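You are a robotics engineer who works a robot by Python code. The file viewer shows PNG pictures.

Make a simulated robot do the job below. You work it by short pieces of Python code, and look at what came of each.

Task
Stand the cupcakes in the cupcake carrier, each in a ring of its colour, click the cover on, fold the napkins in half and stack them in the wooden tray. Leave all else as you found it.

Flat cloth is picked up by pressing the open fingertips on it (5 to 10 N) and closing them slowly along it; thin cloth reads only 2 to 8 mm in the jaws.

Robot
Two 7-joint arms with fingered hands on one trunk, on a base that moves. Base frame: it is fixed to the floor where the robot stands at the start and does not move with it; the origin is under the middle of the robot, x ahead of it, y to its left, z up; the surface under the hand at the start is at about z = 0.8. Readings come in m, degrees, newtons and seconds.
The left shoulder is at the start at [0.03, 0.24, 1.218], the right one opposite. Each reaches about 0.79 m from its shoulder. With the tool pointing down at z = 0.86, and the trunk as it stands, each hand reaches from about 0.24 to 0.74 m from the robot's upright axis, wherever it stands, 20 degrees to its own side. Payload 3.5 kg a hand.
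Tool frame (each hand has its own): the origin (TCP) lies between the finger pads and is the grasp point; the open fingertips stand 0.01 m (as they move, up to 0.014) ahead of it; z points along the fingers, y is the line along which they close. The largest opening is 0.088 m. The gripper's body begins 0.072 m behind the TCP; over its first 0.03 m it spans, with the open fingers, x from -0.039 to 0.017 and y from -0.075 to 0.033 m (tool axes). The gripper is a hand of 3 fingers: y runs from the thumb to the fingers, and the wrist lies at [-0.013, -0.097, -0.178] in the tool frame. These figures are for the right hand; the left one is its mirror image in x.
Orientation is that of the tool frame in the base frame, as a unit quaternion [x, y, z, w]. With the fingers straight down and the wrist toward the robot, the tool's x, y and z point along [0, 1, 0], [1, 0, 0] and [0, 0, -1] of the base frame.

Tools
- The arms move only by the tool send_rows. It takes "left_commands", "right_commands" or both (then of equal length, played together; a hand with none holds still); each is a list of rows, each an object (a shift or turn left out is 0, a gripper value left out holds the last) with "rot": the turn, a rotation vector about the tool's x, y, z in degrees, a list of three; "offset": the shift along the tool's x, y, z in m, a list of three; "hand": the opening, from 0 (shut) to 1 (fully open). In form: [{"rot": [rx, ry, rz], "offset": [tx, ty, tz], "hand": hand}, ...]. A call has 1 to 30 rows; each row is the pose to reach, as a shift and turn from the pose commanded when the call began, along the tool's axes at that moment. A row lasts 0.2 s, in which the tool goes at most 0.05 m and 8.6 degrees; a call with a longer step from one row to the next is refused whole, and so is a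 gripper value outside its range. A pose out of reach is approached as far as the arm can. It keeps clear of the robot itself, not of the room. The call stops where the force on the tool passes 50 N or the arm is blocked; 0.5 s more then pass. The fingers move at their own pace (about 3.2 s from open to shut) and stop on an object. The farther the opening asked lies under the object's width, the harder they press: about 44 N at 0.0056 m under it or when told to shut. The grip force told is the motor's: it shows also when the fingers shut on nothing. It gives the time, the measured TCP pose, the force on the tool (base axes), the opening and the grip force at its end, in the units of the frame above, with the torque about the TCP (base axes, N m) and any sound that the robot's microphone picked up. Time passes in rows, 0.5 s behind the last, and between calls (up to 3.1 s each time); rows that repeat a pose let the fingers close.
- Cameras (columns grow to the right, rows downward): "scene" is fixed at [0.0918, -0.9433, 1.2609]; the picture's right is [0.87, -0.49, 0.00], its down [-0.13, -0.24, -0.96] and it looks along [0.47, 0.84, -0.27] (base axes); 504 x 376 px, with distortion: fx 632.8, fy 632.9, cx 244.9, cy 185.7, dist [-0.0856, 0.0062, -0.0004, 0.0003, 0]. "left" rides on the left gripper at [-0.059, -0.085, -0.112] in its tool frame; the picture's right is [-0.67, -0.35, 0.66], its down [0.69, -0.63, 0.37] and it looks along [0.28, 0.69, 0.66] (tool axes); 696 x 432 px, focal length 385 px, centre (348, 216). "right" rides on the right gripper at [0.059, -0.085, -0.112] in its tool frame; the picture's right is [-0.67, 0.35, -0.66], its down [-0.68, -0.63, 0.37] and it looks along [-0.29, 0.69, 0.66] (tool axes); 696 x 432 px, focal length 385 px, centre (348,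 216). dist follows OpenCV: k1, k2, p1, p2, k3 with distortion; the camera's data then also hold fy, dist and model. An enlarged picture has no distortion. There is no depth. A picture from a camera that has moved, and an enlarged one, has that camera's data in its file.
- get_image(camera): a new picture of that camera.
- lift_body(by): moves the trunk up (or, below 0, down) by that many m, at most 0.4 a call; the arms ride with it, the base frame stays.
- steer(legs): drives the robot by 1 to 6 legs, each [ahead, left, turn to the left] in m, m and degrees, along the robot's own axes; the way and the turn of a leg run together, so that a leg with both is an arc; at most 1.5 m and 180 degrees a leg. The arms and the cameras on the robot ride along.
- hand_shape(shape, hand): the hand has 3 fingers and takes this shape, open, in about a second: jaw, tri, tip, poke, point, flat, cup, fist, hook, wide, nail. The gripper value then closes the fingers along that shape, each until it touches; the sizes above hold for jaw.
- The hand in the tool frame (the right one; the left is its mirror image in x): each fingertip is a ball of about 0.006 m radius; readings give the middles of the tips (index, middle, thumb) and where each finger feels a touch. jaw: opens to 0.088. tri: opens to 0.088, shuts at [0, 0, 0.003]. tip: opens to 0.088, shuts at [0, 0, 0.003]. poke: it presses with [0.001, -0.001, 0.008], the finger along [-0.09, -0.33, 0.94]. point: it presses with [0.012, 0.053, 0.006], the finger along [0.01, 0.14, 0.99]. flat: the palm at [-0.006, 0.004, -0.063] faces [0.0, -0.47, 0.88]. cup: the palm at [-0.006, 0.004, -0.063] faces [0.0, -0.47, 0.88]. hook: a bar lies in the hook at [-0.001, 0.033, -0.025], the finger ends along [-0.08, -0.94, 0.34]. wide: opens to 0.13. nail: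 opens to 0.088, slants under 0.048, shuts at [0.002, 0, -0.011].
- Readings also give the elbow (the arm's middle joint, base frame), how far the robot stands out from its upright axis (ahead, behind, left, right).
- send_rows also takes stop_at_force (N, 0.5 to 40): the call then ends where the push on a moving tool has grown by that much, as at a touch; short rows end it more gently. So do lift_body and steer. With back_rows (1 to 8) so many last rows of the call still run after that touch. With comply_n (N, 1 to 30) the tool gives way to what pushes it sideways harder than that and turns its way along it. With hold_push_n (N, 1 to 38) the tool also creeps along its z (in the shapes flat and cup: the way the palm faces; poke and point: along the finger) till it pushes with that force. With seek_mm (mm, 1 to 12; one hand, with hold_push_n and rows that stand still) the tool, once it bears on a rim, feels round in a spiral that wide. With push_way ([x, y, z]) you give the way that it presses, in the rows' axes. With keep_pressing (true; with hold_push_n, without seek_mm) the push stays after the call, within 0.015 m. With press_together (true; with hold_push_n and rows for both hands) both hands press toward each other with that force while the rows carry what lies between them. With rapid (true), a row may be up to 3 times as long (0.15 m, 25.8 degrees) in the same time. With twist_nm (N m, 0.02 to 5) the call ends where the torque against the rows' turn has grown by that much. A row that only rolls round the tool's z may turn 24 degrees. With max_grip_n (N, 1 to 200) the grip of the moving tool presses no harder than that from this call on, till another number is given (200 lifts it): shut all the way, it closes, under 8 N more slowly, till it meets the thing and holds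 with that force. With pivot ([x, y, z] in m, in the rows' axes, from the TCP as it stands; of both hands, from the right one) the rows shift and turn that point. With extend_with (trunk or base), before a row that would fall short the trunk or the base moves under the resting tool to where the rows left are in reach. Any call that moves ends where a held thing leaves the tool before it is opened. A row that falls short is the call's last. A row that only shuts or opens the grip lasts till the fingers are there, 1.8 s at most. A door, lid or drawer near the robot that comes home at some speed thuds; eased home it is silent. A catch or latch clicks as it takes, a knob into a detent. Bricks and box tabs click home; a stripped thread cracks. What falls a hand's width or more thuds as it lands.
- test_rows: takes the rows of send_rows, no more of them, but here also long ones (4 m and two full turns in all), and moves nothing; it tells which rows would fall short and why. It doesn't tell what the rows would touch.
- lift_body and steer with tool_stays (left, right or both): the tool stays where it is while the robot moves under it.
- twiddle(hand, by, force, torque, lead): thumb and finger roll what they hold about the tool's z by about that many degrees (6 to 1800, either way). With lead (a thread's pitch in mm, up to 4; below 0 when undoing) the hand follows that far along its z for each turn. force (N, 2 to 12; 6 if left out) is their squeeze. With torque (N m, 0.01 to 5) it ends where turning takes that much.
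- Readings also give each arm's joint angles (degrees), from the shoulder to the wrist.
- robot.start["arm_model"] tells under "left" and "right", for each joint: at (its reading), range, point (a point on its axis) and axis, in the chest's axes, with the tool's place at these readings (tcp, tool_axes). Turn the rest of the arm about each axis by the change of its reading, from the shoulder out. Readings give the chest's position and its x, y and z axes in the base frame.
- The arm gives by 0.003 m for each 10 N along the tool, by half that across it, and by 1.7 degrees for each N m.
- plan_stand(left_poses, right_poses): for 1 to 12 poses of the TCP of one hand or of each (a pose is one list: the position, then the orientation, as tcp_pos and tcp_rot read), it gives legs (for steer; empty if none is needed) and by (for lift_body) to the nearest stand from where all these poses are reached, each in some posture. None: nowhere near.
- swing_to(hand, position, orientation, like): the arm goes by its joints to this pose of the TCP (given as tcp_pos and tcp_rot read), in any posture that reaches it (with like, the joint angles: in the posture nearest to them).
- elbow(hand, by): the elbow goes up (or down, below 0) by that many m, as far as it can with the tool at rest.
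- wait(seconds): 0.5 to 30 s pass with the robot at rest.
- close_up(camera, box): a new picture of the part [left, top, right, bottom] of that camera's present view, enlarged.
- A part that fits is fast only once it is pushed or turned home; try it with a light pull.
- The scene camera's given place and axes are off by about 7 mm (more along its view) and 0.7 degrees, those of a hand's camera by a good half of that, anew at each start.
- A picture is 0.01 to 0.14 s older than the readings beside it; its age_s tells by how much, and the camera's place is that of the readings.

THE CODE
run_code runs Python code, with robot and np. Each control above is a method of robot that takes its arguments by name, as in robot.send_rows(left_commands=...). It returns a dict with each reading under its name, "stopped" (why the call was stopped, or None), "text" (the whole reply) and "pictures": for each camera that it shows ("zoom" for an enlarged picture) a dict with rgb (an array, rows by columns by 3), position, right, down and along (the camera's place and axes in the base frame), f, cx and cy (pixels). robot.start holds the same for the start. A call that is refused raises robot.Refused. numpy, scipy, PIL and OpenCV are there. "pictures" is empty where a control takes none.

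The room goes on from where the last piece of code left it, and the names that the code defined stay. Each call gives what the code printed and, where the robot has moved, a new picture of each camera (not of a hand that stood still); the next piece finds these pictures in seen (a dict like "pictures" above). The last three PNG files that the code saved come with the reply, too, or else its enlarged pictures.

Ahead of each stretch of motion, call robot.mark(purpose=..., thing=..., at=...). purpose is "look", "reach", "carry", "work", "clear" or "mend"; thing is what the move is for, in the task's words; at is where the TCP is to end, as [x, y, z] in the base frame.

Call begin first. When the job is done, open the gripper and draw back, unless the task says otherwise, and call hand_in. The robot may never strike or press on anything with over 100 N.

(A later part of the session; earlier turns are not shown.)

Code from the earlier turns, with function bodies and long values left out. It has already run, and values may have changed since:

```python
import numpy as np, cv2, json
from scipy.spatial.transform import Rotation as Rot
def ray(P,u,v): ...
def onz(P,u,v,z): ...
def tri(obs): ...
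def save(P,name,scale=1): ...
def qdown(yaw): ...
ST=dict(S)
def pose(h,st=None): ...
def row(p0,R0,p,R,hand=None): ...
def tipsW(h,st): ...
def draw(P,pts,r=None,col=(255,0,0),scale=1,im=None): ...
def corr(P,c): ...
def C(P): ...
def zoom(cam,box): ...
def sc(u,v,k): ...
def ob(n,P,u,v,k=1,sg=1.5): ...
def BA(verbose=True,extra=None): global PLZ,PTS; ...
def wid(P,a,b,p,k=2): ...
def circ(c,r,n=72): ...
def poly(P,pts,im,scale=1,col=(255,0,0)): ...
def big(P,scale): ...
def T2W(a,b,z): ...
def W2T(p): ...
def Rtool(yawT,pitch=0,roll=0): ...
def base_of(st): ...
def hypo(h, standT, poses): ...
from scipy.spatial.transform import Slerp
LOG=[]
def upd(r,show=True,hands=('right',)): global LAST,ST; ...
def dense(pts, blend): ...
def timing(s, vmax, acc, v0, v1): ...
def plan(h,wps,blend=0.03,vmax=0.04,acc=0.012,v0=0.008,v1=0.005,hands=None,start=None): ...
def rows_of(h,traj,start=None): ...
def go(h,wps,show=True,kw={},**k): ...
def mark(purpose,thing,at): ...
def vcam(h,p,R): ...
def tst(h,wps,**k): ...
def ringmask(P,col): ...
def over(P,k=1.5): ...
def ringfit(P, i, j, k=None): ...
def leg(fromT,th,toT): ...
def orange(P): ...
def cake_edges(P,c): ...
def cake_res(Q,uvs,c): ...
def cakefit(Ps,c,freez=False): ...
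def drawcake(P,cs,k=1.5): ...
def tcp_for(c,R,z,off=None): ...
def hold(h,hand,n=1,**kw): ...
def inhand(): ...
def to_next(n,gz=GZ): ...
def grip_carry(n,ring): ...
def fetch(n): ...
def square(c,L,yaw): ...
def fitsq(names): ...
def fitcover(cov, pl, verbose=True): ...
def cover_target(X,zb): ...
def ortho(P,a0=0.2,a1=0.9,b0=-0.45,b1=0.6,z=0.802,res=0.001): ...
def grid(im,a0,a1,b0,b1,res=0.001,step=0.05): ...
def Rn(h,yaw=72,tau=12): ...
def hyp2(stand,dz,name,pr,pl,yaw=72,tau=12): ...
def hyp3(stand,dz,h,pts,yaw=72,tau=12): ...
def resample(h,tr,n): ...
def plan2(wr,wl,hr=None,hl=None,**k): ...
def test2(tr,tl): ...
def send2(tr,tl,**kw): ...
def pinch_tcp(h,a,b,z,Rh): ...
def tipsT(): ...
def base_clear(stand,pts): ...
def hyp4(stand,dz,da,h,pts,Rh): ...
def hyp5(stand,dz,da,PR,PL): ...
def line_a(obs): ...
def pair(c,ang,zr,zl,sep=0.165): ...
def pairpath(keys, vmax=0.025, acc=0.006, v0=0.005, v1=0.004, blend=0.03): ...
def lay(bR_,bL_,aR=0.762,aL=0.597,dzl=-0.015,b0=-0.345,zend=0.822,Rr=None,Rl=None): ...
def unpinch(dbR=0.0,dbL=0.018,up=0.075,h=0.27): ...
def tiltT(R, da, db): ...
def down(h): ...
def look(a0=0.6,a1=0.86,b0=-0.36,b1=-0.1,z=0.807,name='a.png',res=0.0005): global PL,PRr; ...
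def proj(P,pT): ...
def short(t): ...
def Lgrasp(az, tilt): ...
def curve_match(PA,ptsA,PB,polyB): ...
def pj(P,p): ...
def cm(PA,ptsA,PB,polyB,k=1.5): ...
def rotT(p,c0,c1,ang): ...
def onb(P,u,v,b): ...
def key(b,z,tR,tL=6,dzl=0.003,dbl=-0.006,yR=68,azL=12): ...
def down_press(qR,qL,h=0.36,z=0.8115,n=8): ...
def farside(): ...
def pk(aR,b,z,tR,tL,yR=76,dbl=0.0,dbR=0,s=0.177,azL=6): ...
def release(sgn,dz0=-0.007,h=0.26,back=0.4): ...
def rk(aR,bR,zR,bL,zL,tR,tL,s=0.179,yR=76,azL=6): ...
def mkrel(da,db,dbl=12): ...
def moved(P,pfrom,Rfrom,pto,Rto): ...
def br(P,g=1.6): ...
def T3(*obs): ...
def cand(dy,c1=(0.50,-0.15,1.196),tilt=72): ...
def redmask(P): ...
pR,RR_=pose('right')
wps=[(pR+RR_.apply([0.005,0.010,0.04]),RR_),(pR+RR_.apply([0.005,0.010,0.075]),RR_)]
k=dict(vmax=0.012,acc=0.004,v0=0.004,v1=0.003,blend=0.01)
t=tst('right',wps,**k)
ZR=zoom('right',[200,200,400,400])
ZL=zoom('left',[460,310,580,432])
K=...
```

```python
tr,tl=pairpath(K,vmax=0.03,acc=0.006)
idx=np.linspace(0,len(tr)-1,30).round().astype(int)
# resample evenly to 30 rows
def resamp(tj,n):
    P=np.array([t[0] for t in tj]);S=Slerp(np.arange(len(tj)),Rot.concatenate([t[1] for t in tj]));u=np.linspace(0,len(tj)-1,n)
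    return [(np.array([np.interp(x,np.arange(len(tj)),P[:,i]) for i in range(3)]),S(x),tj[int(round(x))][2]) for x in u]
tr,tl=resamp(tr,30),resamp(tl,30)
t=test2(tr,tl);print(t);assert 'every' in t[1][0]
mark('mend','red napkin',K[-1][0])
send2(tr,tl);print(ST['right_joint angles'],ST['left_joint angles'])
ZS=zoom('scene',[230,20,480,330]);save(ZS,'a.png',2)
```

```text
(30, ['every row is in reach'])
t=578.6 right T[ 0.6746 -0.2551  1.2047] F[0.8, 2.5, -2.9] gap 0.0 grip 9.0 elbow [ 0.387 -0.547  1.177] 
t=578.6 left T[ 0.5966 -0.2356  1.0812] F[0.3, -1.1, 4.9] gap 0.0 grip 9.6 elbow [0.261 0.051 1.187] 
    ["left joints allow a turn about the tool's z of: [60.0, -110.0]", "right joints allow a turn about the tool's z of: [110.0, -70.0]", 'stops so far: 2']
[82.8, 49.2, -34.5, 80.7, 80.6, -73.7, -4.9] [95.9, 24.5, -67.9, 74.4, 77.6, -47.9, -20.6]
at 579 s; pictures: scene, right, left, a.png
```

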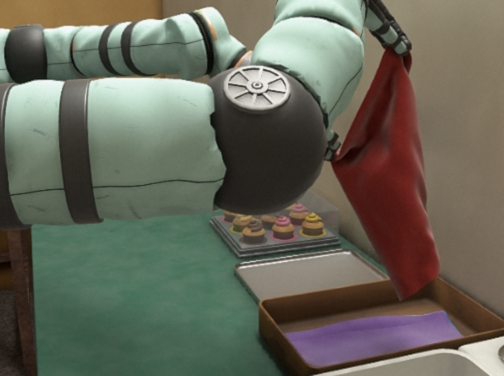

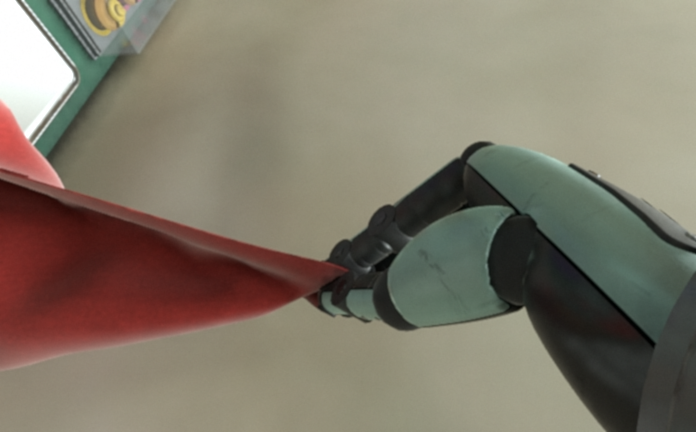

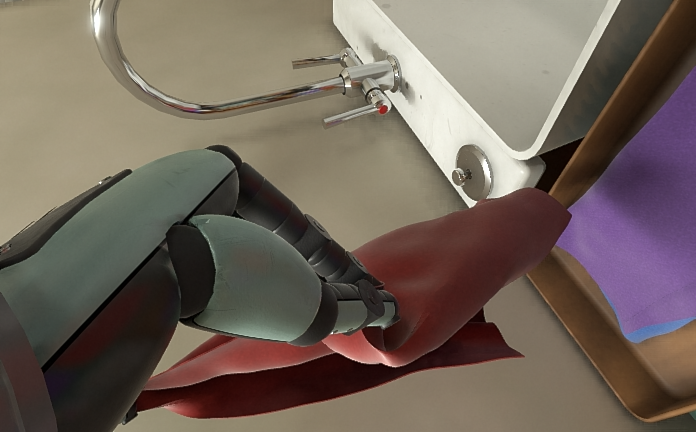

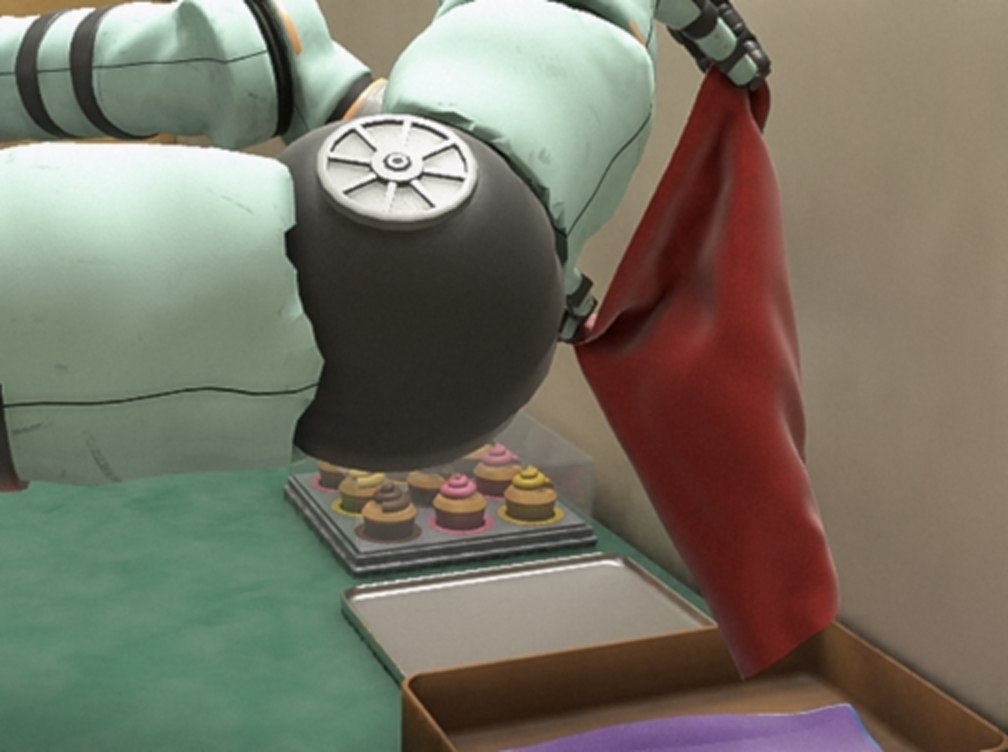

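```python
p,Rc=pose('left')
wps=[(p+T2W(-0.025,0.004,0.004),Rc),(T2W(0.535,-0.235,1.025),Lgrasp(8,66))]
tr=[(p+T2W(0.003,0,0.003),Rc,0.3)]*3+plan('left',wps,hands=[0.35,0.35],vmax=0.02,acc=0.005,v0=0.004,v1=0.004,blend=0.015)
t=robot.test_rows(left_commands=rows_of('left',tr))['text'].split('\n')[0];print(len(tr),t);assert 'every' in t
upd(robot.send_rows(left_commands=rows_of('left',tr)),True,('left','right'))
```

```text
13 every row is in reach
t=583.4 left T[ 0.5347 -0.2347  1.0246] F[0.9, -0.7, 2.7] gap 0.03 grip 0.1 elbow [0.233 0.094 1.094] 
t=583.4 right T[ 0.6747 -0.2549  1.2051] F[1.8, 2.0, -0.5] gap 0.0 grip 9.2 elbow [ 0.387 -0.547  1.178] 
    ["left joints allow a turn about the tool's z of: [120.0, -70.0]", 'stops so far: 2']
at 583 s; pictures: scene, left
```

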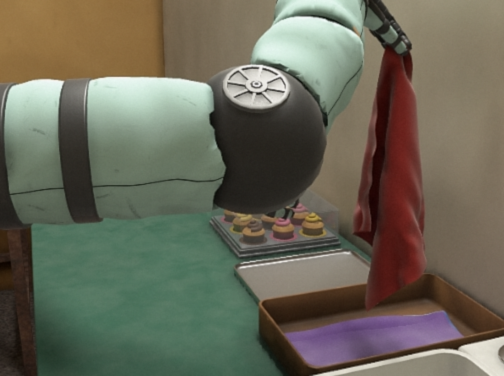

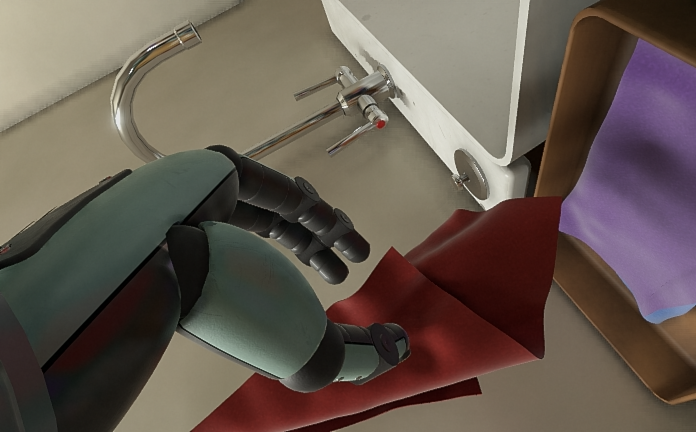

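```python
ZS=zoom('scene',[300,40,480,320]);save(br(ZS,1.2),'a.png',2)
PL=robot.get_image(camera='left')['pictures']['left'];PL['cam']='left';save(br(PL,1.3),'b.png',2)
PRr=robot.get_image(camera='right')['pictures']['right'];PRr['cam']='right';save(br(PRr,1.3),'c.png',1.5)
```

```text
at 585 s; pictures: a.png, b.png, c.png
```

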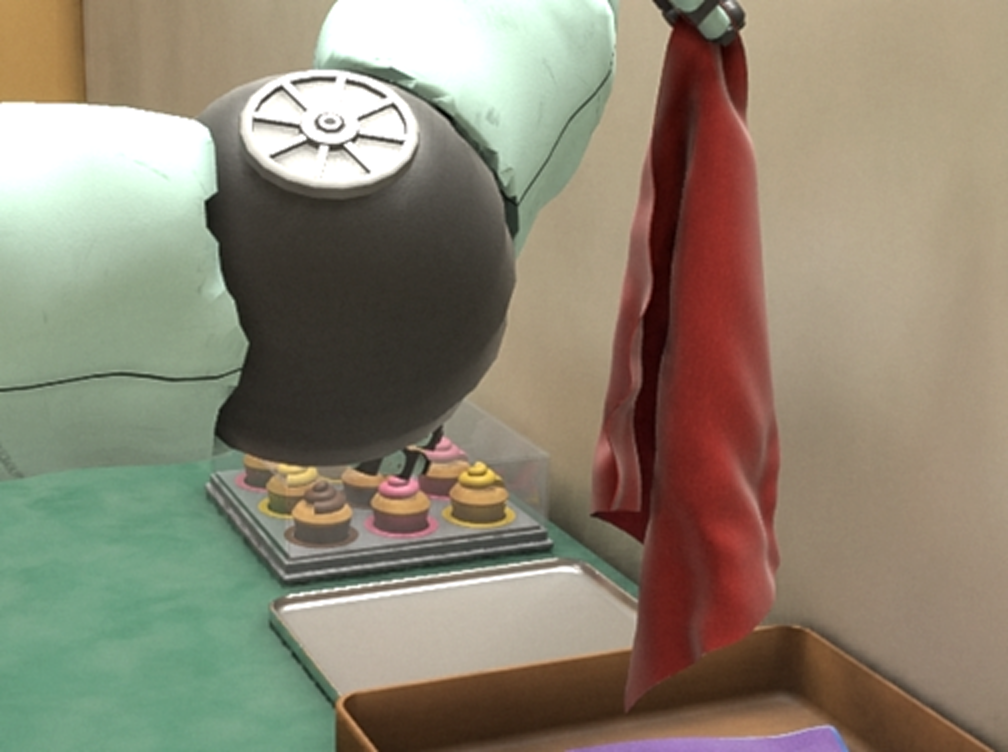

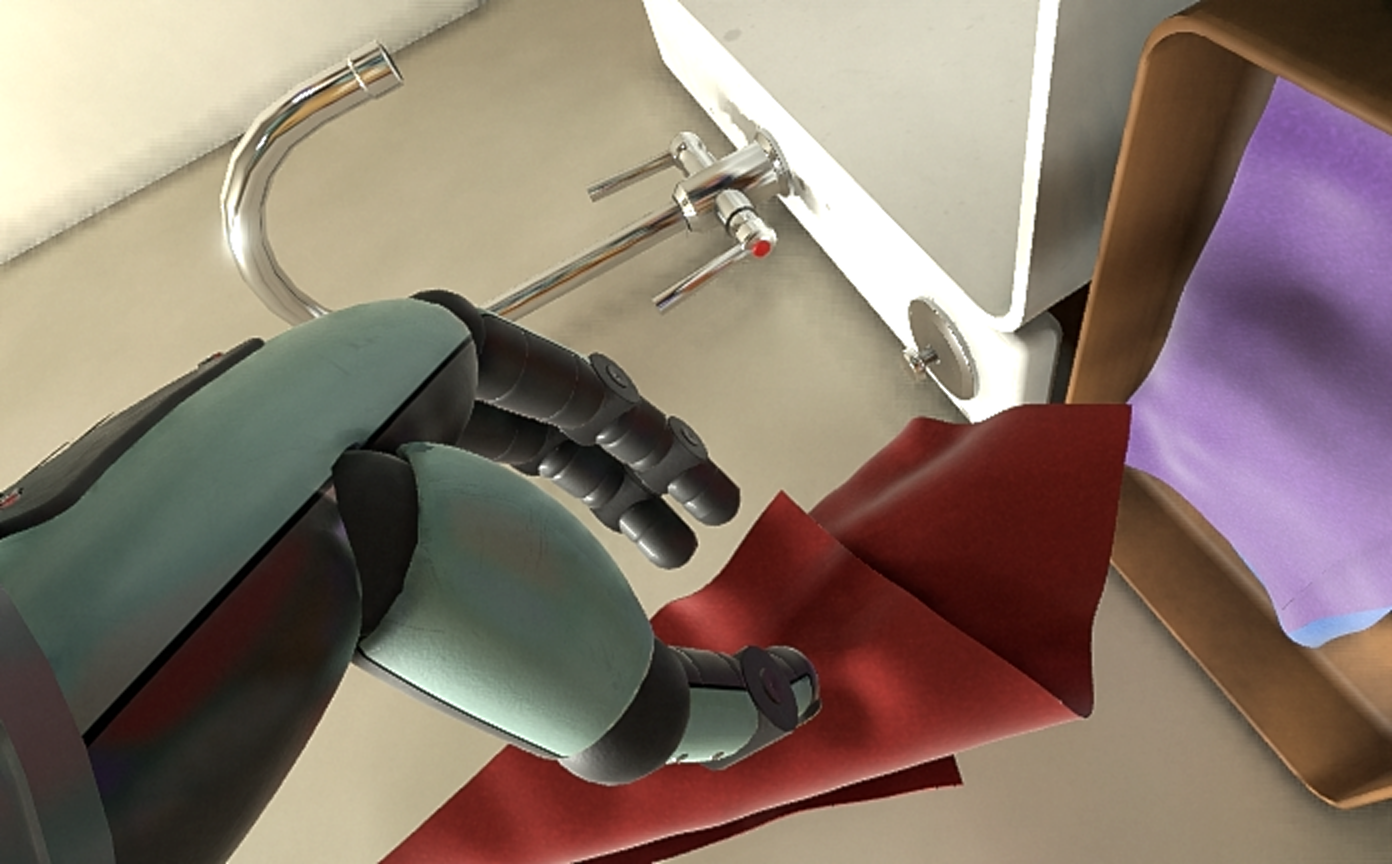

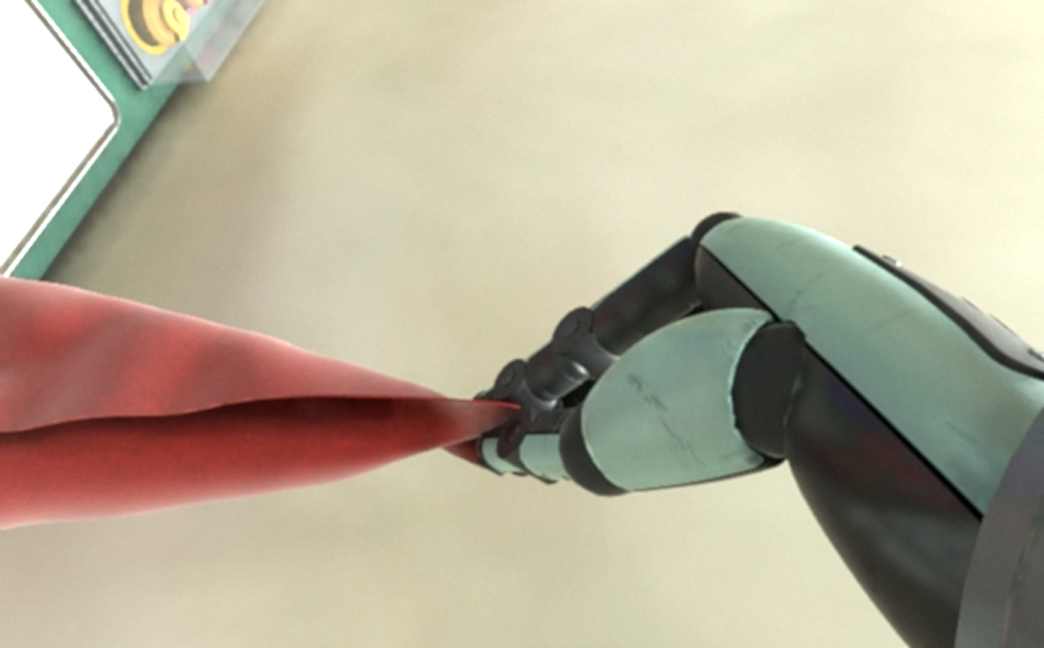

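```python
ZS2=zoom('scene',[340,180,410,260]);save(br(ZS2,1.5),'a.png',2)
ZL=zoom('left',[300,200,580,420]);save(br(ZL,1.4),'b.png',2)
print('corner',T3((C(ZS),*sc(592,515,2)),(C(PL),*sc(780,490,2))))
print('fold bottom',T3((C(ZS),*sc(642,542,2)),(C(PL),*sc(1088,715,2))))
print('lowest',T3((C(ZS),*sc(627,712,2)),(C(PL),*sc(1131,404,2))))
```

```text
corner ([0.6108, -0.2881, 0.9987], [0.0011, 0.0011])
fold bottom ([0.6889, -0.2007, 0.9434], [0.0013, 0.0013])
lowest ([0.6441, -0.2691, 0.8833], [0.0029, 0.0029])
at 586 s; pictures: a.png, b.png
```

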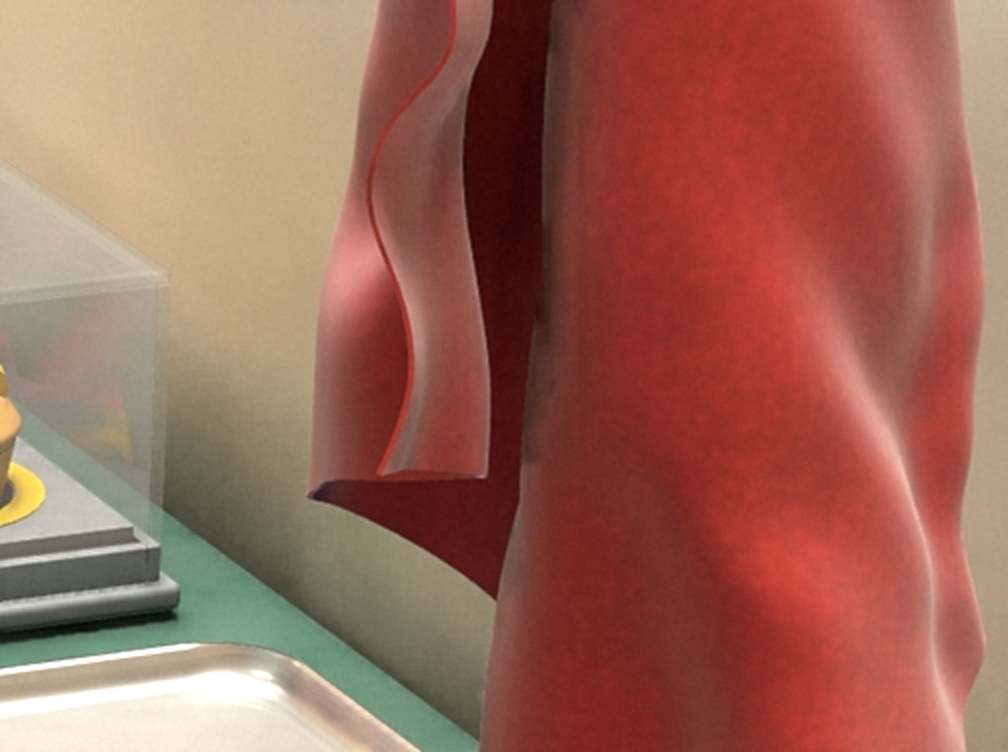

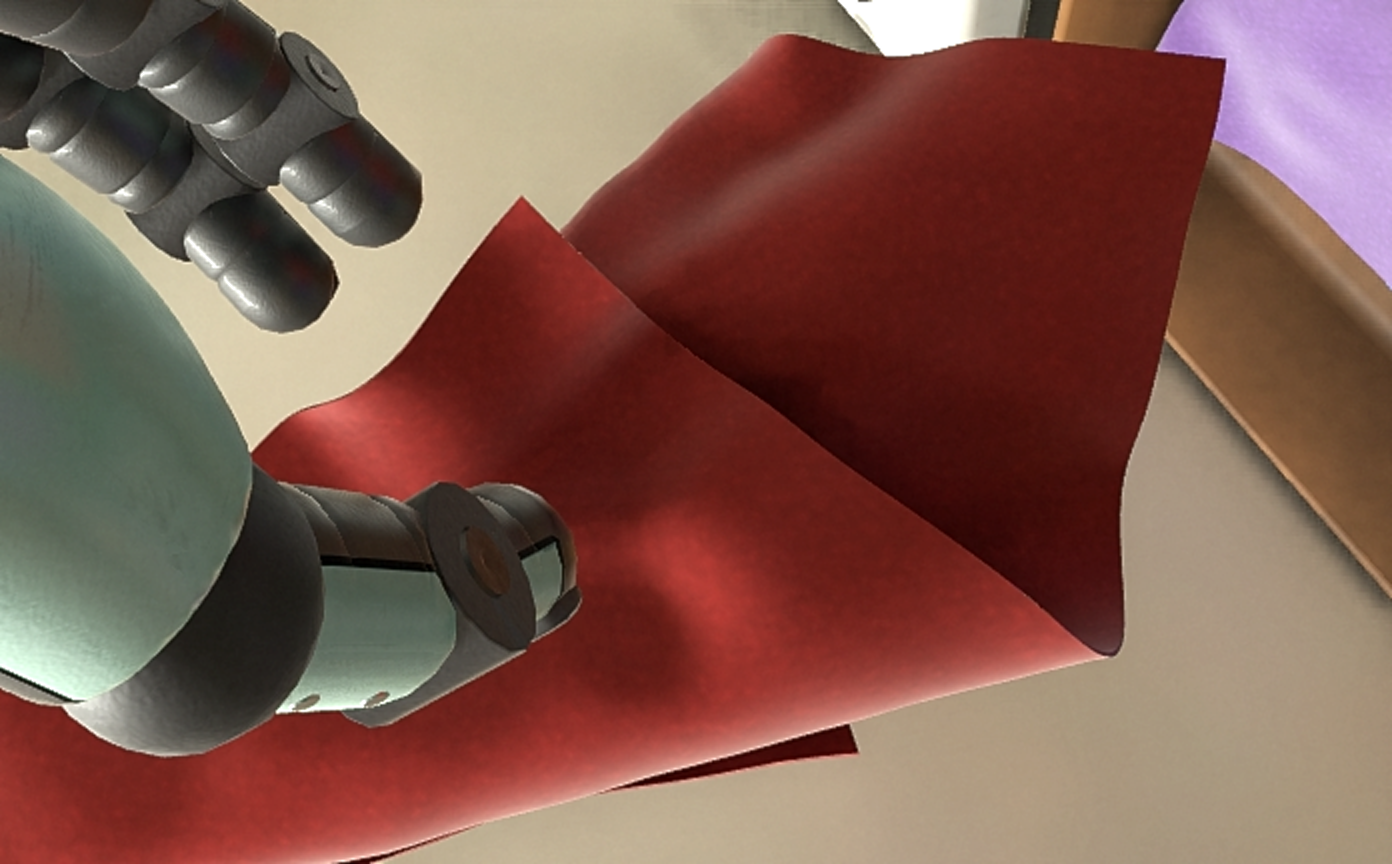

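```python
s2,zl=C(ZS2),C(ZL)
print('corner',T3((s2,*sc(381,473,2)),(zl,*sc(521,196,2))))
print('fold',T3((s2,*sc(310,496,2)),(zl,*sc(1115,655,2))))
print('up');UE=cm(zl,[(490,235),(450,285),(400,355),(350,395),(300,410),(260,445)],s2,[(381,473),(398,430),(411,370),(408,315),(388,255),(370,195),(380,145),(415,100),(447,60),(452,0)],k=2)
print('low');LE=cm(zl,[(560,235),(630,300),(700,355),(780,410),(860,470),(950,535),(1040,605)],s2,[(381,473),(410,470),(450,473),(487,476),(450,478),(380,479),(330,481),(310,496)],k=2)
print(W2T(ray(s2,*sc(381,473,2))[1]))
```

```text
corner ([0.6203, -0.2876, 0.9978], [0.0003, 0.0003])
fold ([0.6629, -0.1922, 0.9543], [0.0012, 0.0012])
up
   (490, 235) [ 0.624 -0.286  1.005] [0.0, 0.0]
   (450, 285) [ 0.626 -0.283  1.015] [0.0, 0.0]
   (400, 355) [ 0.625 -0.275  1.028] [0.0, 0.0]
   (350, 395) [ 0.626 -0.274  1.038] [0.0001, 0.0001]
   (300, 410) [ 0.631 -0.278  1.047] [0.0, 0.0]
   (260, 445) [ 0.633 -0.277  1.056] [0.0001, 0.0001]
low
   (560, 235) [ 0.625 -0.28   0.995] [0.0, 0.0]
   (630, 300) [ 0.634 -0.268  0.99 ] [0.0, 0.0]
   (700, 355) [ 0.638 -0.256  0.985] [0.0, 0.0]
   (780, 410) [ 0.639 -0.242  0.979] [0.0, 0.0]
   (860, 470) [ 0.644 -0.23   0.973] [0.0, 0.0]
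   (950, 535) [ 0.65  -0.216  0.966] [0.0, 0.0]
   (1040, 605) [ 0.657 -0.203  0.96 ] [0.0004, 0.0004]
[ 0.4635  0.8161 -0.3453]
at 586 s; pictures: none, as the robot has not moved
```

```python
pR,RR_=pose('right');c0=W2T(pR);cor=np.array([0.6203,-0.2876,0.998])
for dy in(-42,-35,-28):
    c1=np.array([0.675,-0.255,1.205]);RRn=Rot.from_euler('z',dy,degrees=True)*RR_
    Lg=Lgrasp(57+dy,70);cc=rotT(cor,c0,c1,dy);zt,xt=Lg.apply([0,0,1]),Lg.apply([1,0,0])
    g=T2W(*cc)+0.011*zt+0.014*xt
    tr,tl=plan2([(T2W(*c1),RRn)],[(g-0.06*zt,Lg)],hl=[0.3],vmax=0.018,acc=0.004,v0=0.003,v1=0.002)
    t=test2(tr+[tr[-1]],tl+[(g,Lg,0.3)]);print(dy,W2T(g).round(3),t)
    if 'every' in t[1][0]:break
assert 'every' in t[1][0]
mark('mend','red napkin',g)
send2(tr,tl);print(ST['right_joint angles'],ST['left_joint angles'])
```

```text
-42 [ 0.627 -0.239  1.007] (18, ['every row is in reach'])
t=589.4 right T[ 0.6752 -0.2545  1.205 ] F[-0.4, 2.7, 0.6] gap 0.0 grip 8.8 elbow [ 0.394 -0.469  1.2  ] 
t=589.4 left T[ 0.573  -0.2536  1.0276] F[0.2, -0.7, 0.9] gap 0.0276 grip 0.0 elbow [0.246 0.048 1.084] 
    ["left joints allow a turn about the tool's z of: [100.0, -70.0]", "right joints allow a turn about the tool's z of: [80.0, -70.0]", 'stops so far: 2']
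[92.6, 37.1, -45.1, 74.9, 59.2, -107.3, 48.2] [77.9, 18.9, -65.0, 88.8, 24.4, -54.7, 2.9]
at 589 s; pictures: scene, right, left
```

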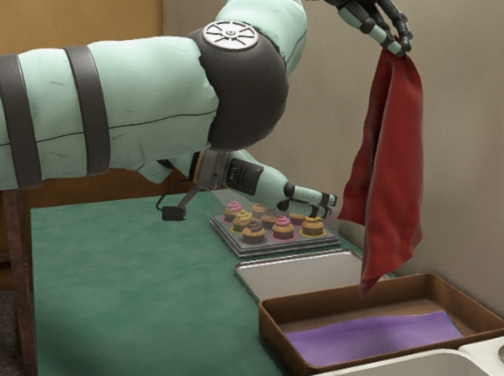

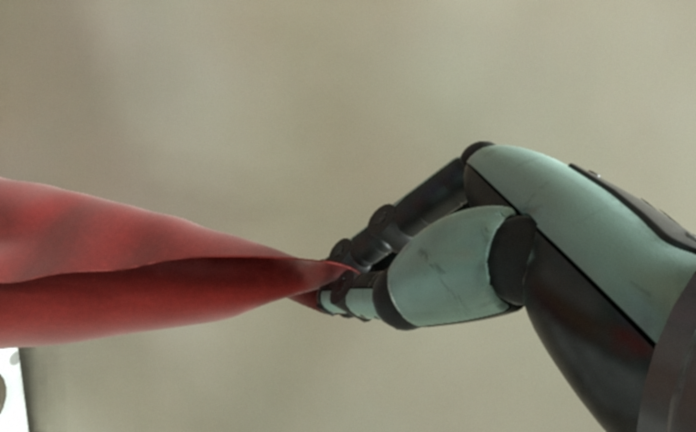

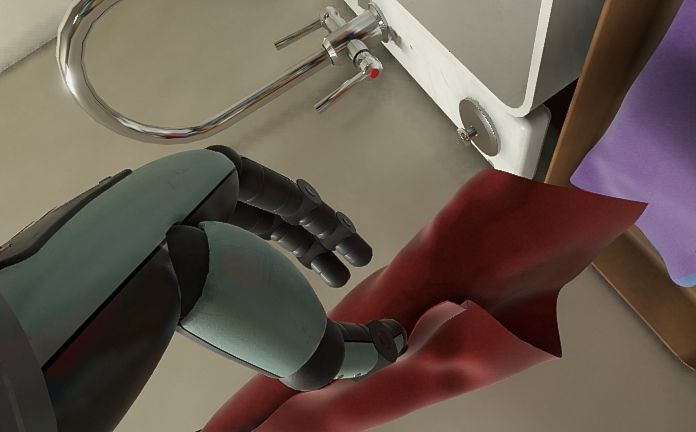

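```python
ZS2=zoom('scene',[310,170,410,260]);save(br(ZS2,1.5),'a.png',2)
ZL=zoom('left',[300,220,580,432]);save(br(ZL,1.4),'b.png',2)
```

```text
at 590 s; pictures: a.png, b.png
```

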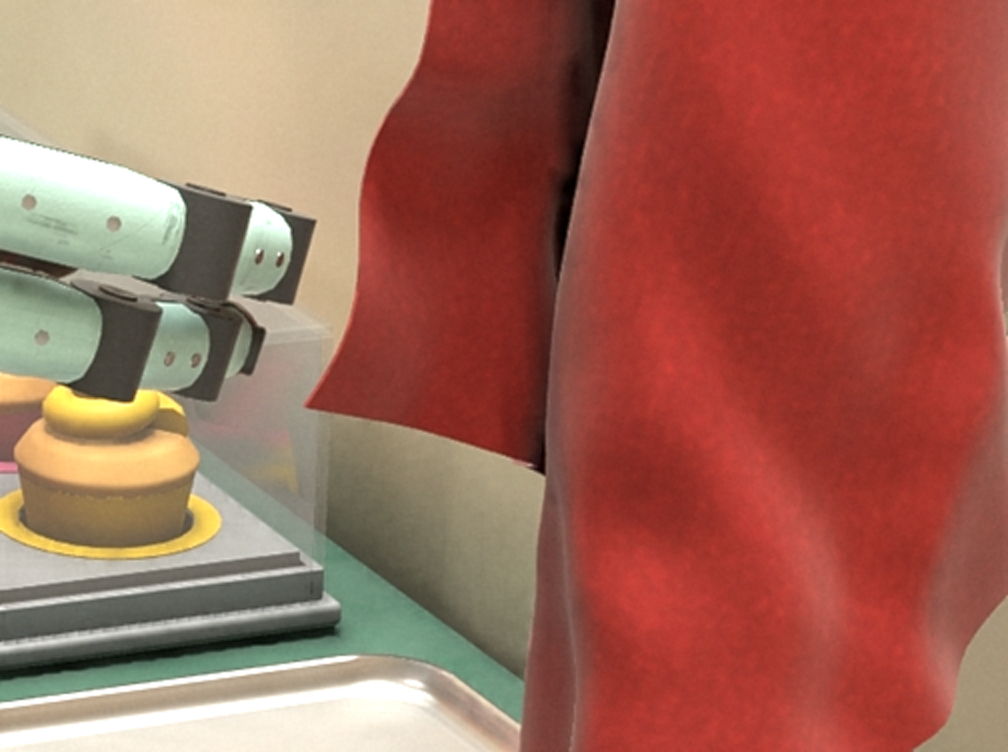

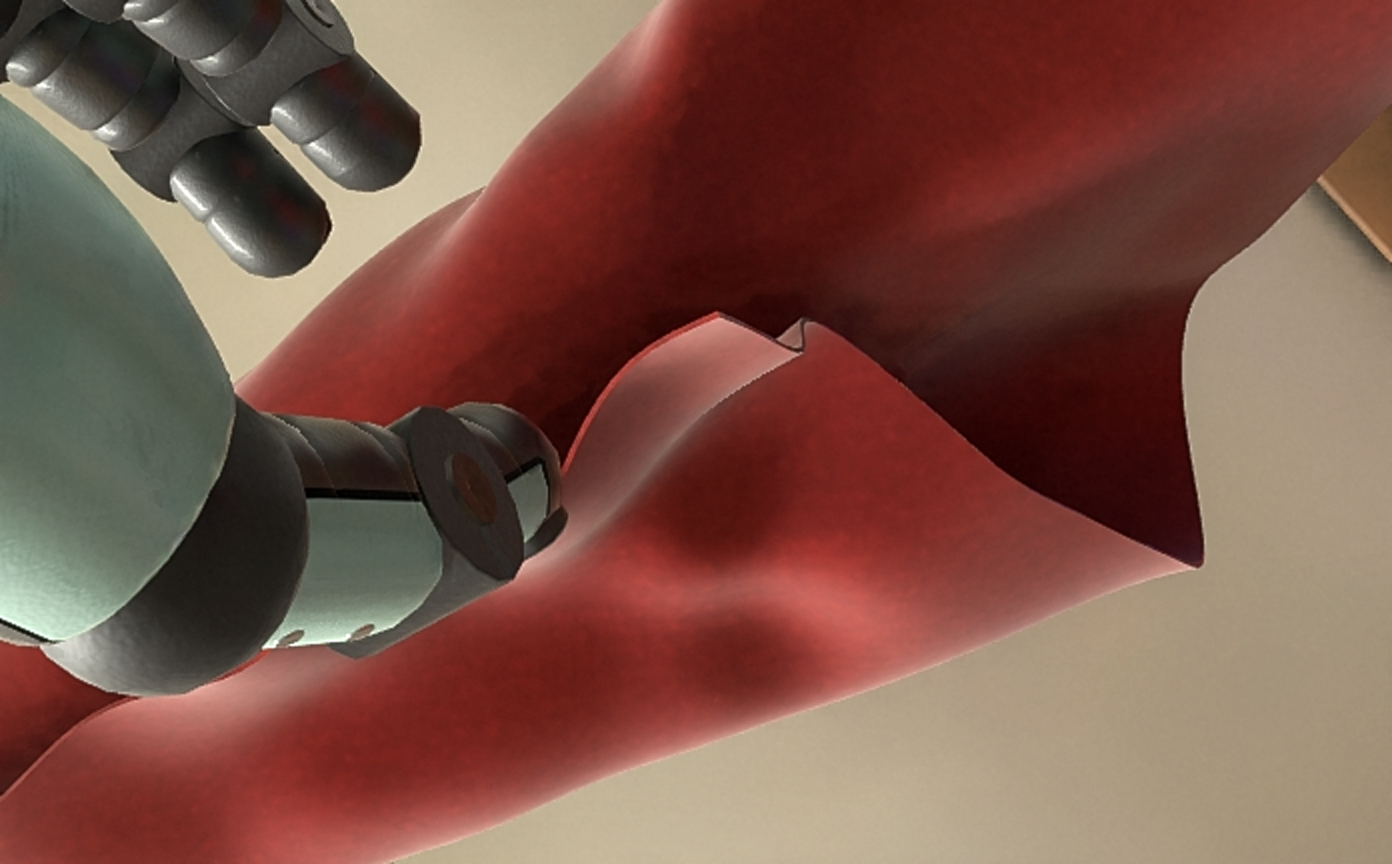

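```python
s2,zl=C(ZS2),C(ZL)
pc,e=tri([(s2,*sc(307,406,2)),(zl,*sc(718,314,2))]);print('corner',W2T(pc),e)
print('up');UE=cm(zl,[(680,332),(640,357),(605,392),(580,432),(565,465)],s2,[(307,406),(330,370),(350,320),(358,270),(360,210),(372,150),(395,105),(420,65),(432,0)],k=2)
print('low');LE=cm(zl,[(750,326),(780,342),(802,352),(803,322),(850,342),(900,382)],s2,[(307,406),(350,416),(400,425),(450,438),(500,455),(542,468)],k=2)
pL,RL_=pose('left')
for nm,X in(('c',[W2T(pc)]),('up',UE),('lo',LE)):print(nm,np.array([RL_.inv().apply(T2W(*x)-pL) for x in X]).round(4).tolist())
print(ST['left_fingertips'])
print([ (pj(s2,t)*2).tolist() for t in tipsW('left',ST)],[ (pj(zl,t)*2).tolist() for t in tipsW('left',ST)])
```

```text
corner [ 0.6091 -0.2428  0.999 ] [0.0002, 0.0002]
up
   (680, 332) [ 0.611 -0.244  1.003] [0.0001, 0.0001]
   (640, 357) [ 0.613 -0.244  1.009] [0.0, 0.0]
   (605, 392) [ 0.616 -0.243  1.014] [0.0, 0.0]
   (580, 432) [ 0.617 -0.241  1.019] [0.0, 0.0]
   (565, 465) [ 0.619 -0.239  1.023] [0.0001, 0.0001]
low
   (750, 326) [ 0.618 -0.242  0.996] [0.0, 0.0]
   (780, 342) [ 0.625 -0.24   0.993] [0.0, 0.0]
   (802, 352) [ 0.63  -0.238  0.991] [0.0, 0.0]
   (803, 322) [ 0.641 -0.243  0.988] [0.0, 0.0]
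   (850, 342) [ 0.651 -0.24   0.983] [0.0, 0.0]
   (900, 382) [ 0.654 -0.233  0.981] [0.0001, 0.0001]
c [[-0.0136, -0.0014, 0.0452]]
up [[-0.0089, 0.0, 0.0454], [-0.0032, 0.001, 0.0455], [0.0029, 0.0007, 0.0458], [0.0082, -0.0009, 0.0462], [0.0119, -0.0026, 0.0465]]
lo [[-0.0133, -0.0001, 0.0548], [-0.0131, -0.0001, 0.0626], [-0.0132, -0.0003, 0.068], [-0.0132, 0.007, 0.0775], [-0.0139, 0.0064, 0.0892], [-0.0147, 0.0003, 0.0948]]
[[-0.0051, 0.019, 0.0022], [0.0097, 0.0191, 0.0028], [0.0002, -0.0196, 0.0018]]
[[206.0, 342.0], [242.0, 242.0], [44.0, 236.0]] [[350.0, 122.0], [260.0, 216.0], [466.0, 464.0]]
at 590 s; pictures: none, as the robot has not moved
```

```python
wps=[(pL+RL_.apply([0.0005,0,0.056]),RL_)]
k=dict(vmax=0.011,acc=0.004,v0=0.004,v1=0.003)
t=tst('left',wps,**k);print(t);assert 'every row' in t[1]
go('left',wps,hands=[0.3],**k)
Za=zoom('left',[300,220,480,380]);save(br(Za,1.5),'a.png',1.5)
upd(robot.send_rows(left_commands=[{'hand':0.0}]*2,max_grip_n=9),True,('left',));print(ST['left_fingertips'])
Zb=zoom('left',[300,220,480,380]);save(br(Zb,1.5),'b.png',1.5)
save(br(zoom('scene',[310,180,400,250]),1.5),'c.png',2)
```

```text
(8, 'every row is in reach')
t=591.5 left T[ 0.6244 -0.24    1.0092] F[-0.5, -0.3, 3.1] gap 0.0276 grip 0.0 elbow [0.254 0.032 1.095] 
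    ["left joints allow a turn about the tool's z of: [80.0, -60.0]", 'stops so far: 2']
t=593.6 left T[ 0.6242 -0.24    1.0092] F[-0.4, -0.3, 3.1] gap 0.0 grip 9.2 elbow [0.254 0.032 1.095] 
    ["left joints allow a turn about the tool's z of: [80.0, -60.0]", 'stops so far: 2']
[[-0.006, 0.0019, 0.0028], [0.0104, 0.0012, 0.0043], [-0.0007, -0.0086, 0.0025]]
at 594 s; pictures: scene, left, a.png, b.png, c.png
```

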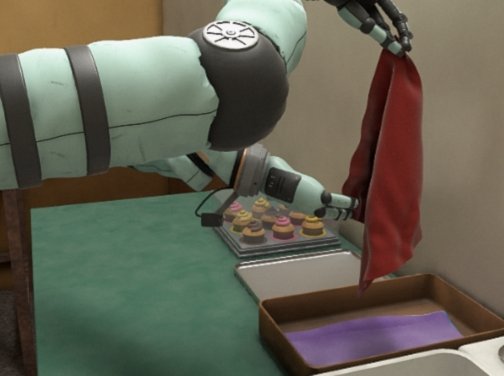

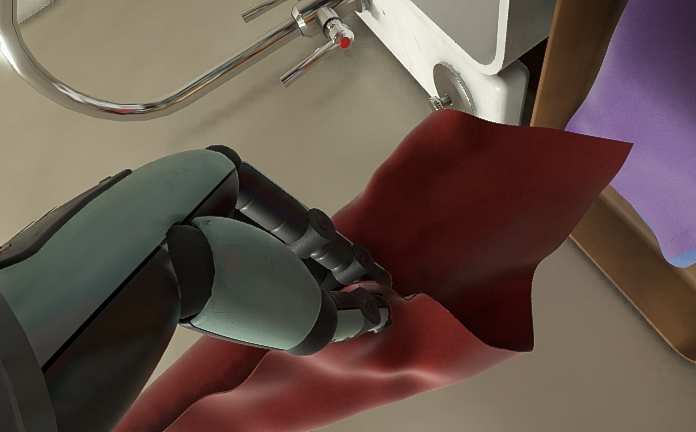

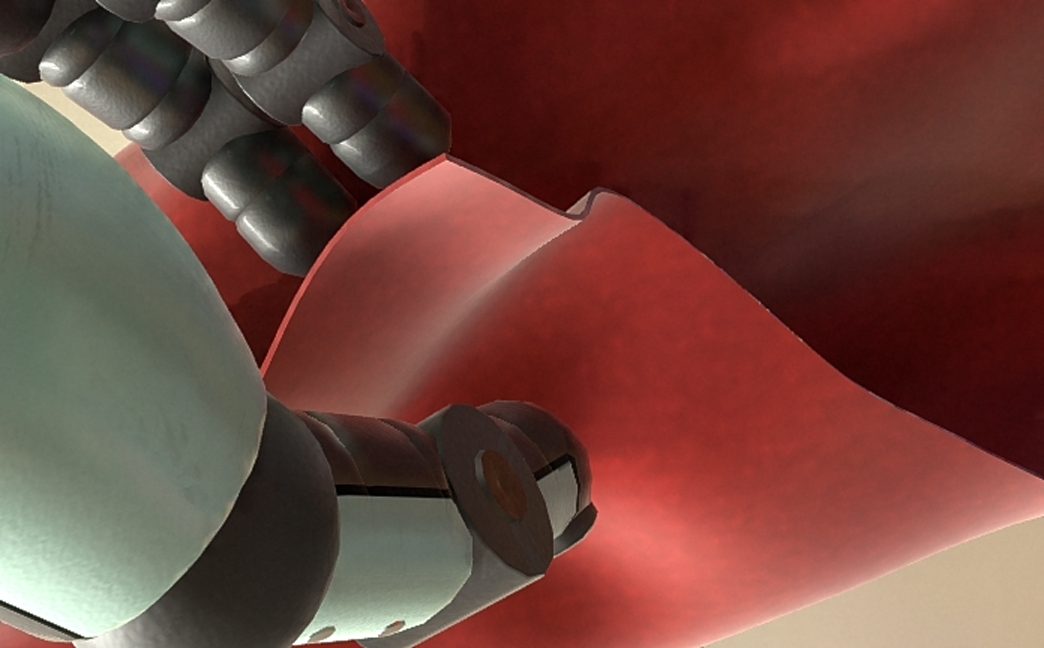

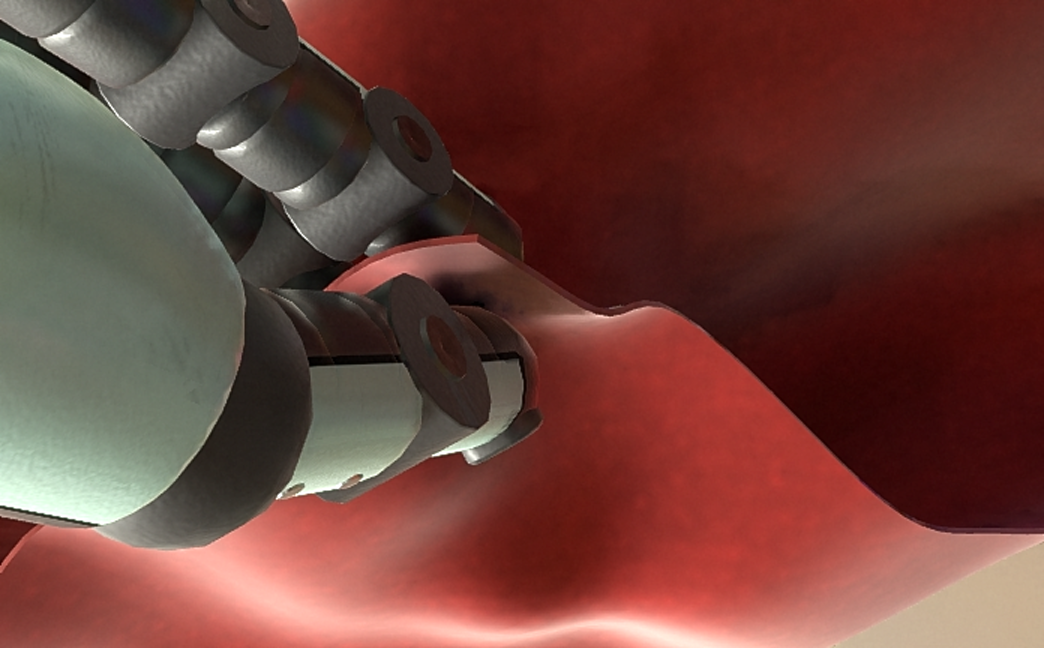

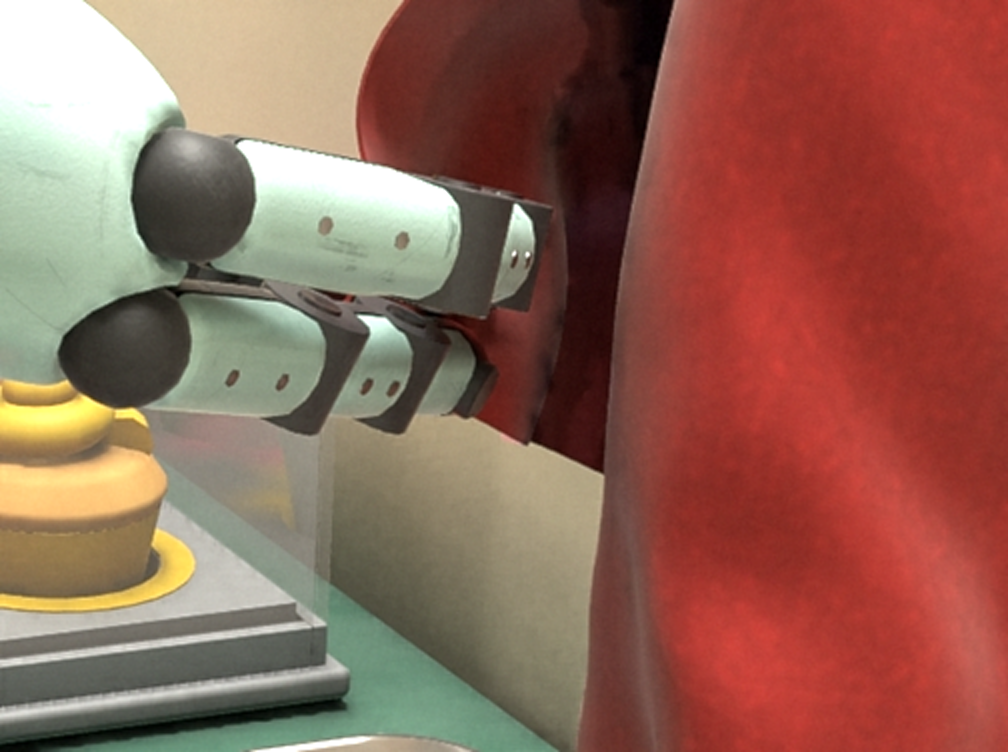

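```python
st=(-0.036,-0.272,15.15);SEP=0.201
def ks(b,z,tR,tL,aR=0.784,db=0.008,yR=68,azL=10,sR=0,sL=0):
    return ((aR,b-db/2,z),tiltT(Rtool(yR),tR,sR)),((aR-SEP,b+db/2,z+0.002),tiltT(Lgrasp(azL,tL),0,sL))
for dz in(-0.139,-0.17,-0.2):
    for nm,seq in(('free edges left',[ks(-0.18,1.095,32,16),ks(-0.175,1.04,28,13),ks(-0.305,0.93,17,9),ks(-0.24,0.88,17,6,sR=6,sL=6),ks(-0.205,0.83,19,5,sR=14,sL=14)]),
                  ('free edges right',[ks(-0.29,1.095,28,16),ks(-0.305,1.04,25,14),ks(-0.18,0.93,17,8),ks(-0.245,0.88,15,6),ks(-0.28,0.835,14,5)])):
        print(dz,nm,hyp5(st,dz,-0.36*dz,[s[0] for s in seq],[s[1] for s in seq]))
print(W2T(np.array(ST['chest position'])),[ (W2T(np.array(L_['chest position'])).round(3).tolist(),L_['trunk travel left (down, up)']) for L_ in (LOG[121],LOG[118])])
```

```text
-0.139 free edges left ['left row 3 the arm is stretched 0.025', 'right row 3 the arm is stretched 0.085']
-0.139 free edges right ['left row 4 the arm is stretched 0.05', 'right row 3 the arm is stretched 0.089']
-0.17 free edges left ['left row 3 the arm is stretched 0.029', 'right row 3 the arm is stretched 0.084']
-0.17 free edges right ['left row 4 the arm is stretched 0.058', 'right row 3 the arm is stretched 0.088']
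-0.2 free edges left ['left row 3 the arm is stretched 0.036', 'right row 3 the arm is stretched 0.085']
-0.2 free edges right ['left row 4 the arm is stretched 0.068', 'right row 3 the arm is stretched 0.09']
[-0.0243 -0.2691  1.1654] [([0.035, -0.254, 1.012], [-0.102, 0.353]), ([-0.016, -0.267, 1.139], [-0.217, 0.238])]
at 594 s; pictures: scene
```

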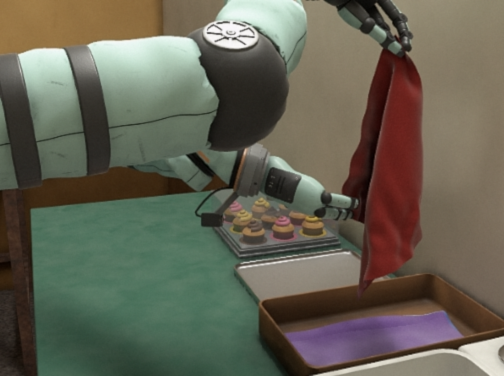

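```python
def pk2(c,ang,RR,RL,sep=0.2):
    # c: middle between the pinches; ang: slope of the held edge in degrees
    d=np.array([np.cos(np.radians(ang)),-0.04,np.sin(np.radians(ang))]);d*=sep/2/np.linalg.norm(d)
    return (T2W(*(np.array(c)+d)),RR,T2W(*(np.array(c)-d)),RL)
pR,RR_=pose('right');pL,RL_=pose('left')
K=[pk2((0.635,-0.245,1.125),48,Rot.from_euler('z',-25,degrees=True)*tiltT(Rtool(70),36,0),Lgrasp(14,50),0.197),
   pk2((0.622,-0.238,1.138),22,Rot.from_euler('z',-10,degrees=True)*tiltT(Rtool(70),29,0),Lgrasp(12,28),0.197),
   pk2((0.622,-0.232,1.135),0,tiltT(Rtool(68),22,0),Lgrasp(10,10),0.200)]
tr,tl=pairpath(K,vmax=0.022,acc=0.005,v0=0.004,v1=0.003);t=test2(tr,tl);print(t);assert 'every' in t[1][0]
mark('carry','red napkin',T2W(0.784,-0.21,0.83))
send2(tr,tl);print(ST['right_joint angles'],ST['left_joint angles'])
ZS=zoom('scene',[230,60,480,330]);save(ZS,'a.png',2)
```

```text
(14, ['every row is in reach'])
t=597.5 right T[ 0.7219 -0.2361  1.135 ] F[-0.9, 1.1, 0.3] gap 0.0 grip 9.2 elbow [ 0.394 -0.462  1.187] 
t=597.5 left T[ 0.5215 -0.229   1.1341] F[-0.5, 0.0, 1.2] gap 0.0 grip 8.5 elbow [0.261 0.031 1.234] 
    ["left joints allow a turn about the tool's z of: [20.0, -120.0]", "right joints allow a turn about the tool's z of: [70.0, -10.0]", 'stops so far: 2']
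[89.8, 33.9, -30.7, 43.6, 89.9, -79.2, -17.9] [104.3, 23.1, -59.5, 59.4, 128.9, -84.2, -15.7]
at 598 s; pictures: scene, right, left, a.png
```

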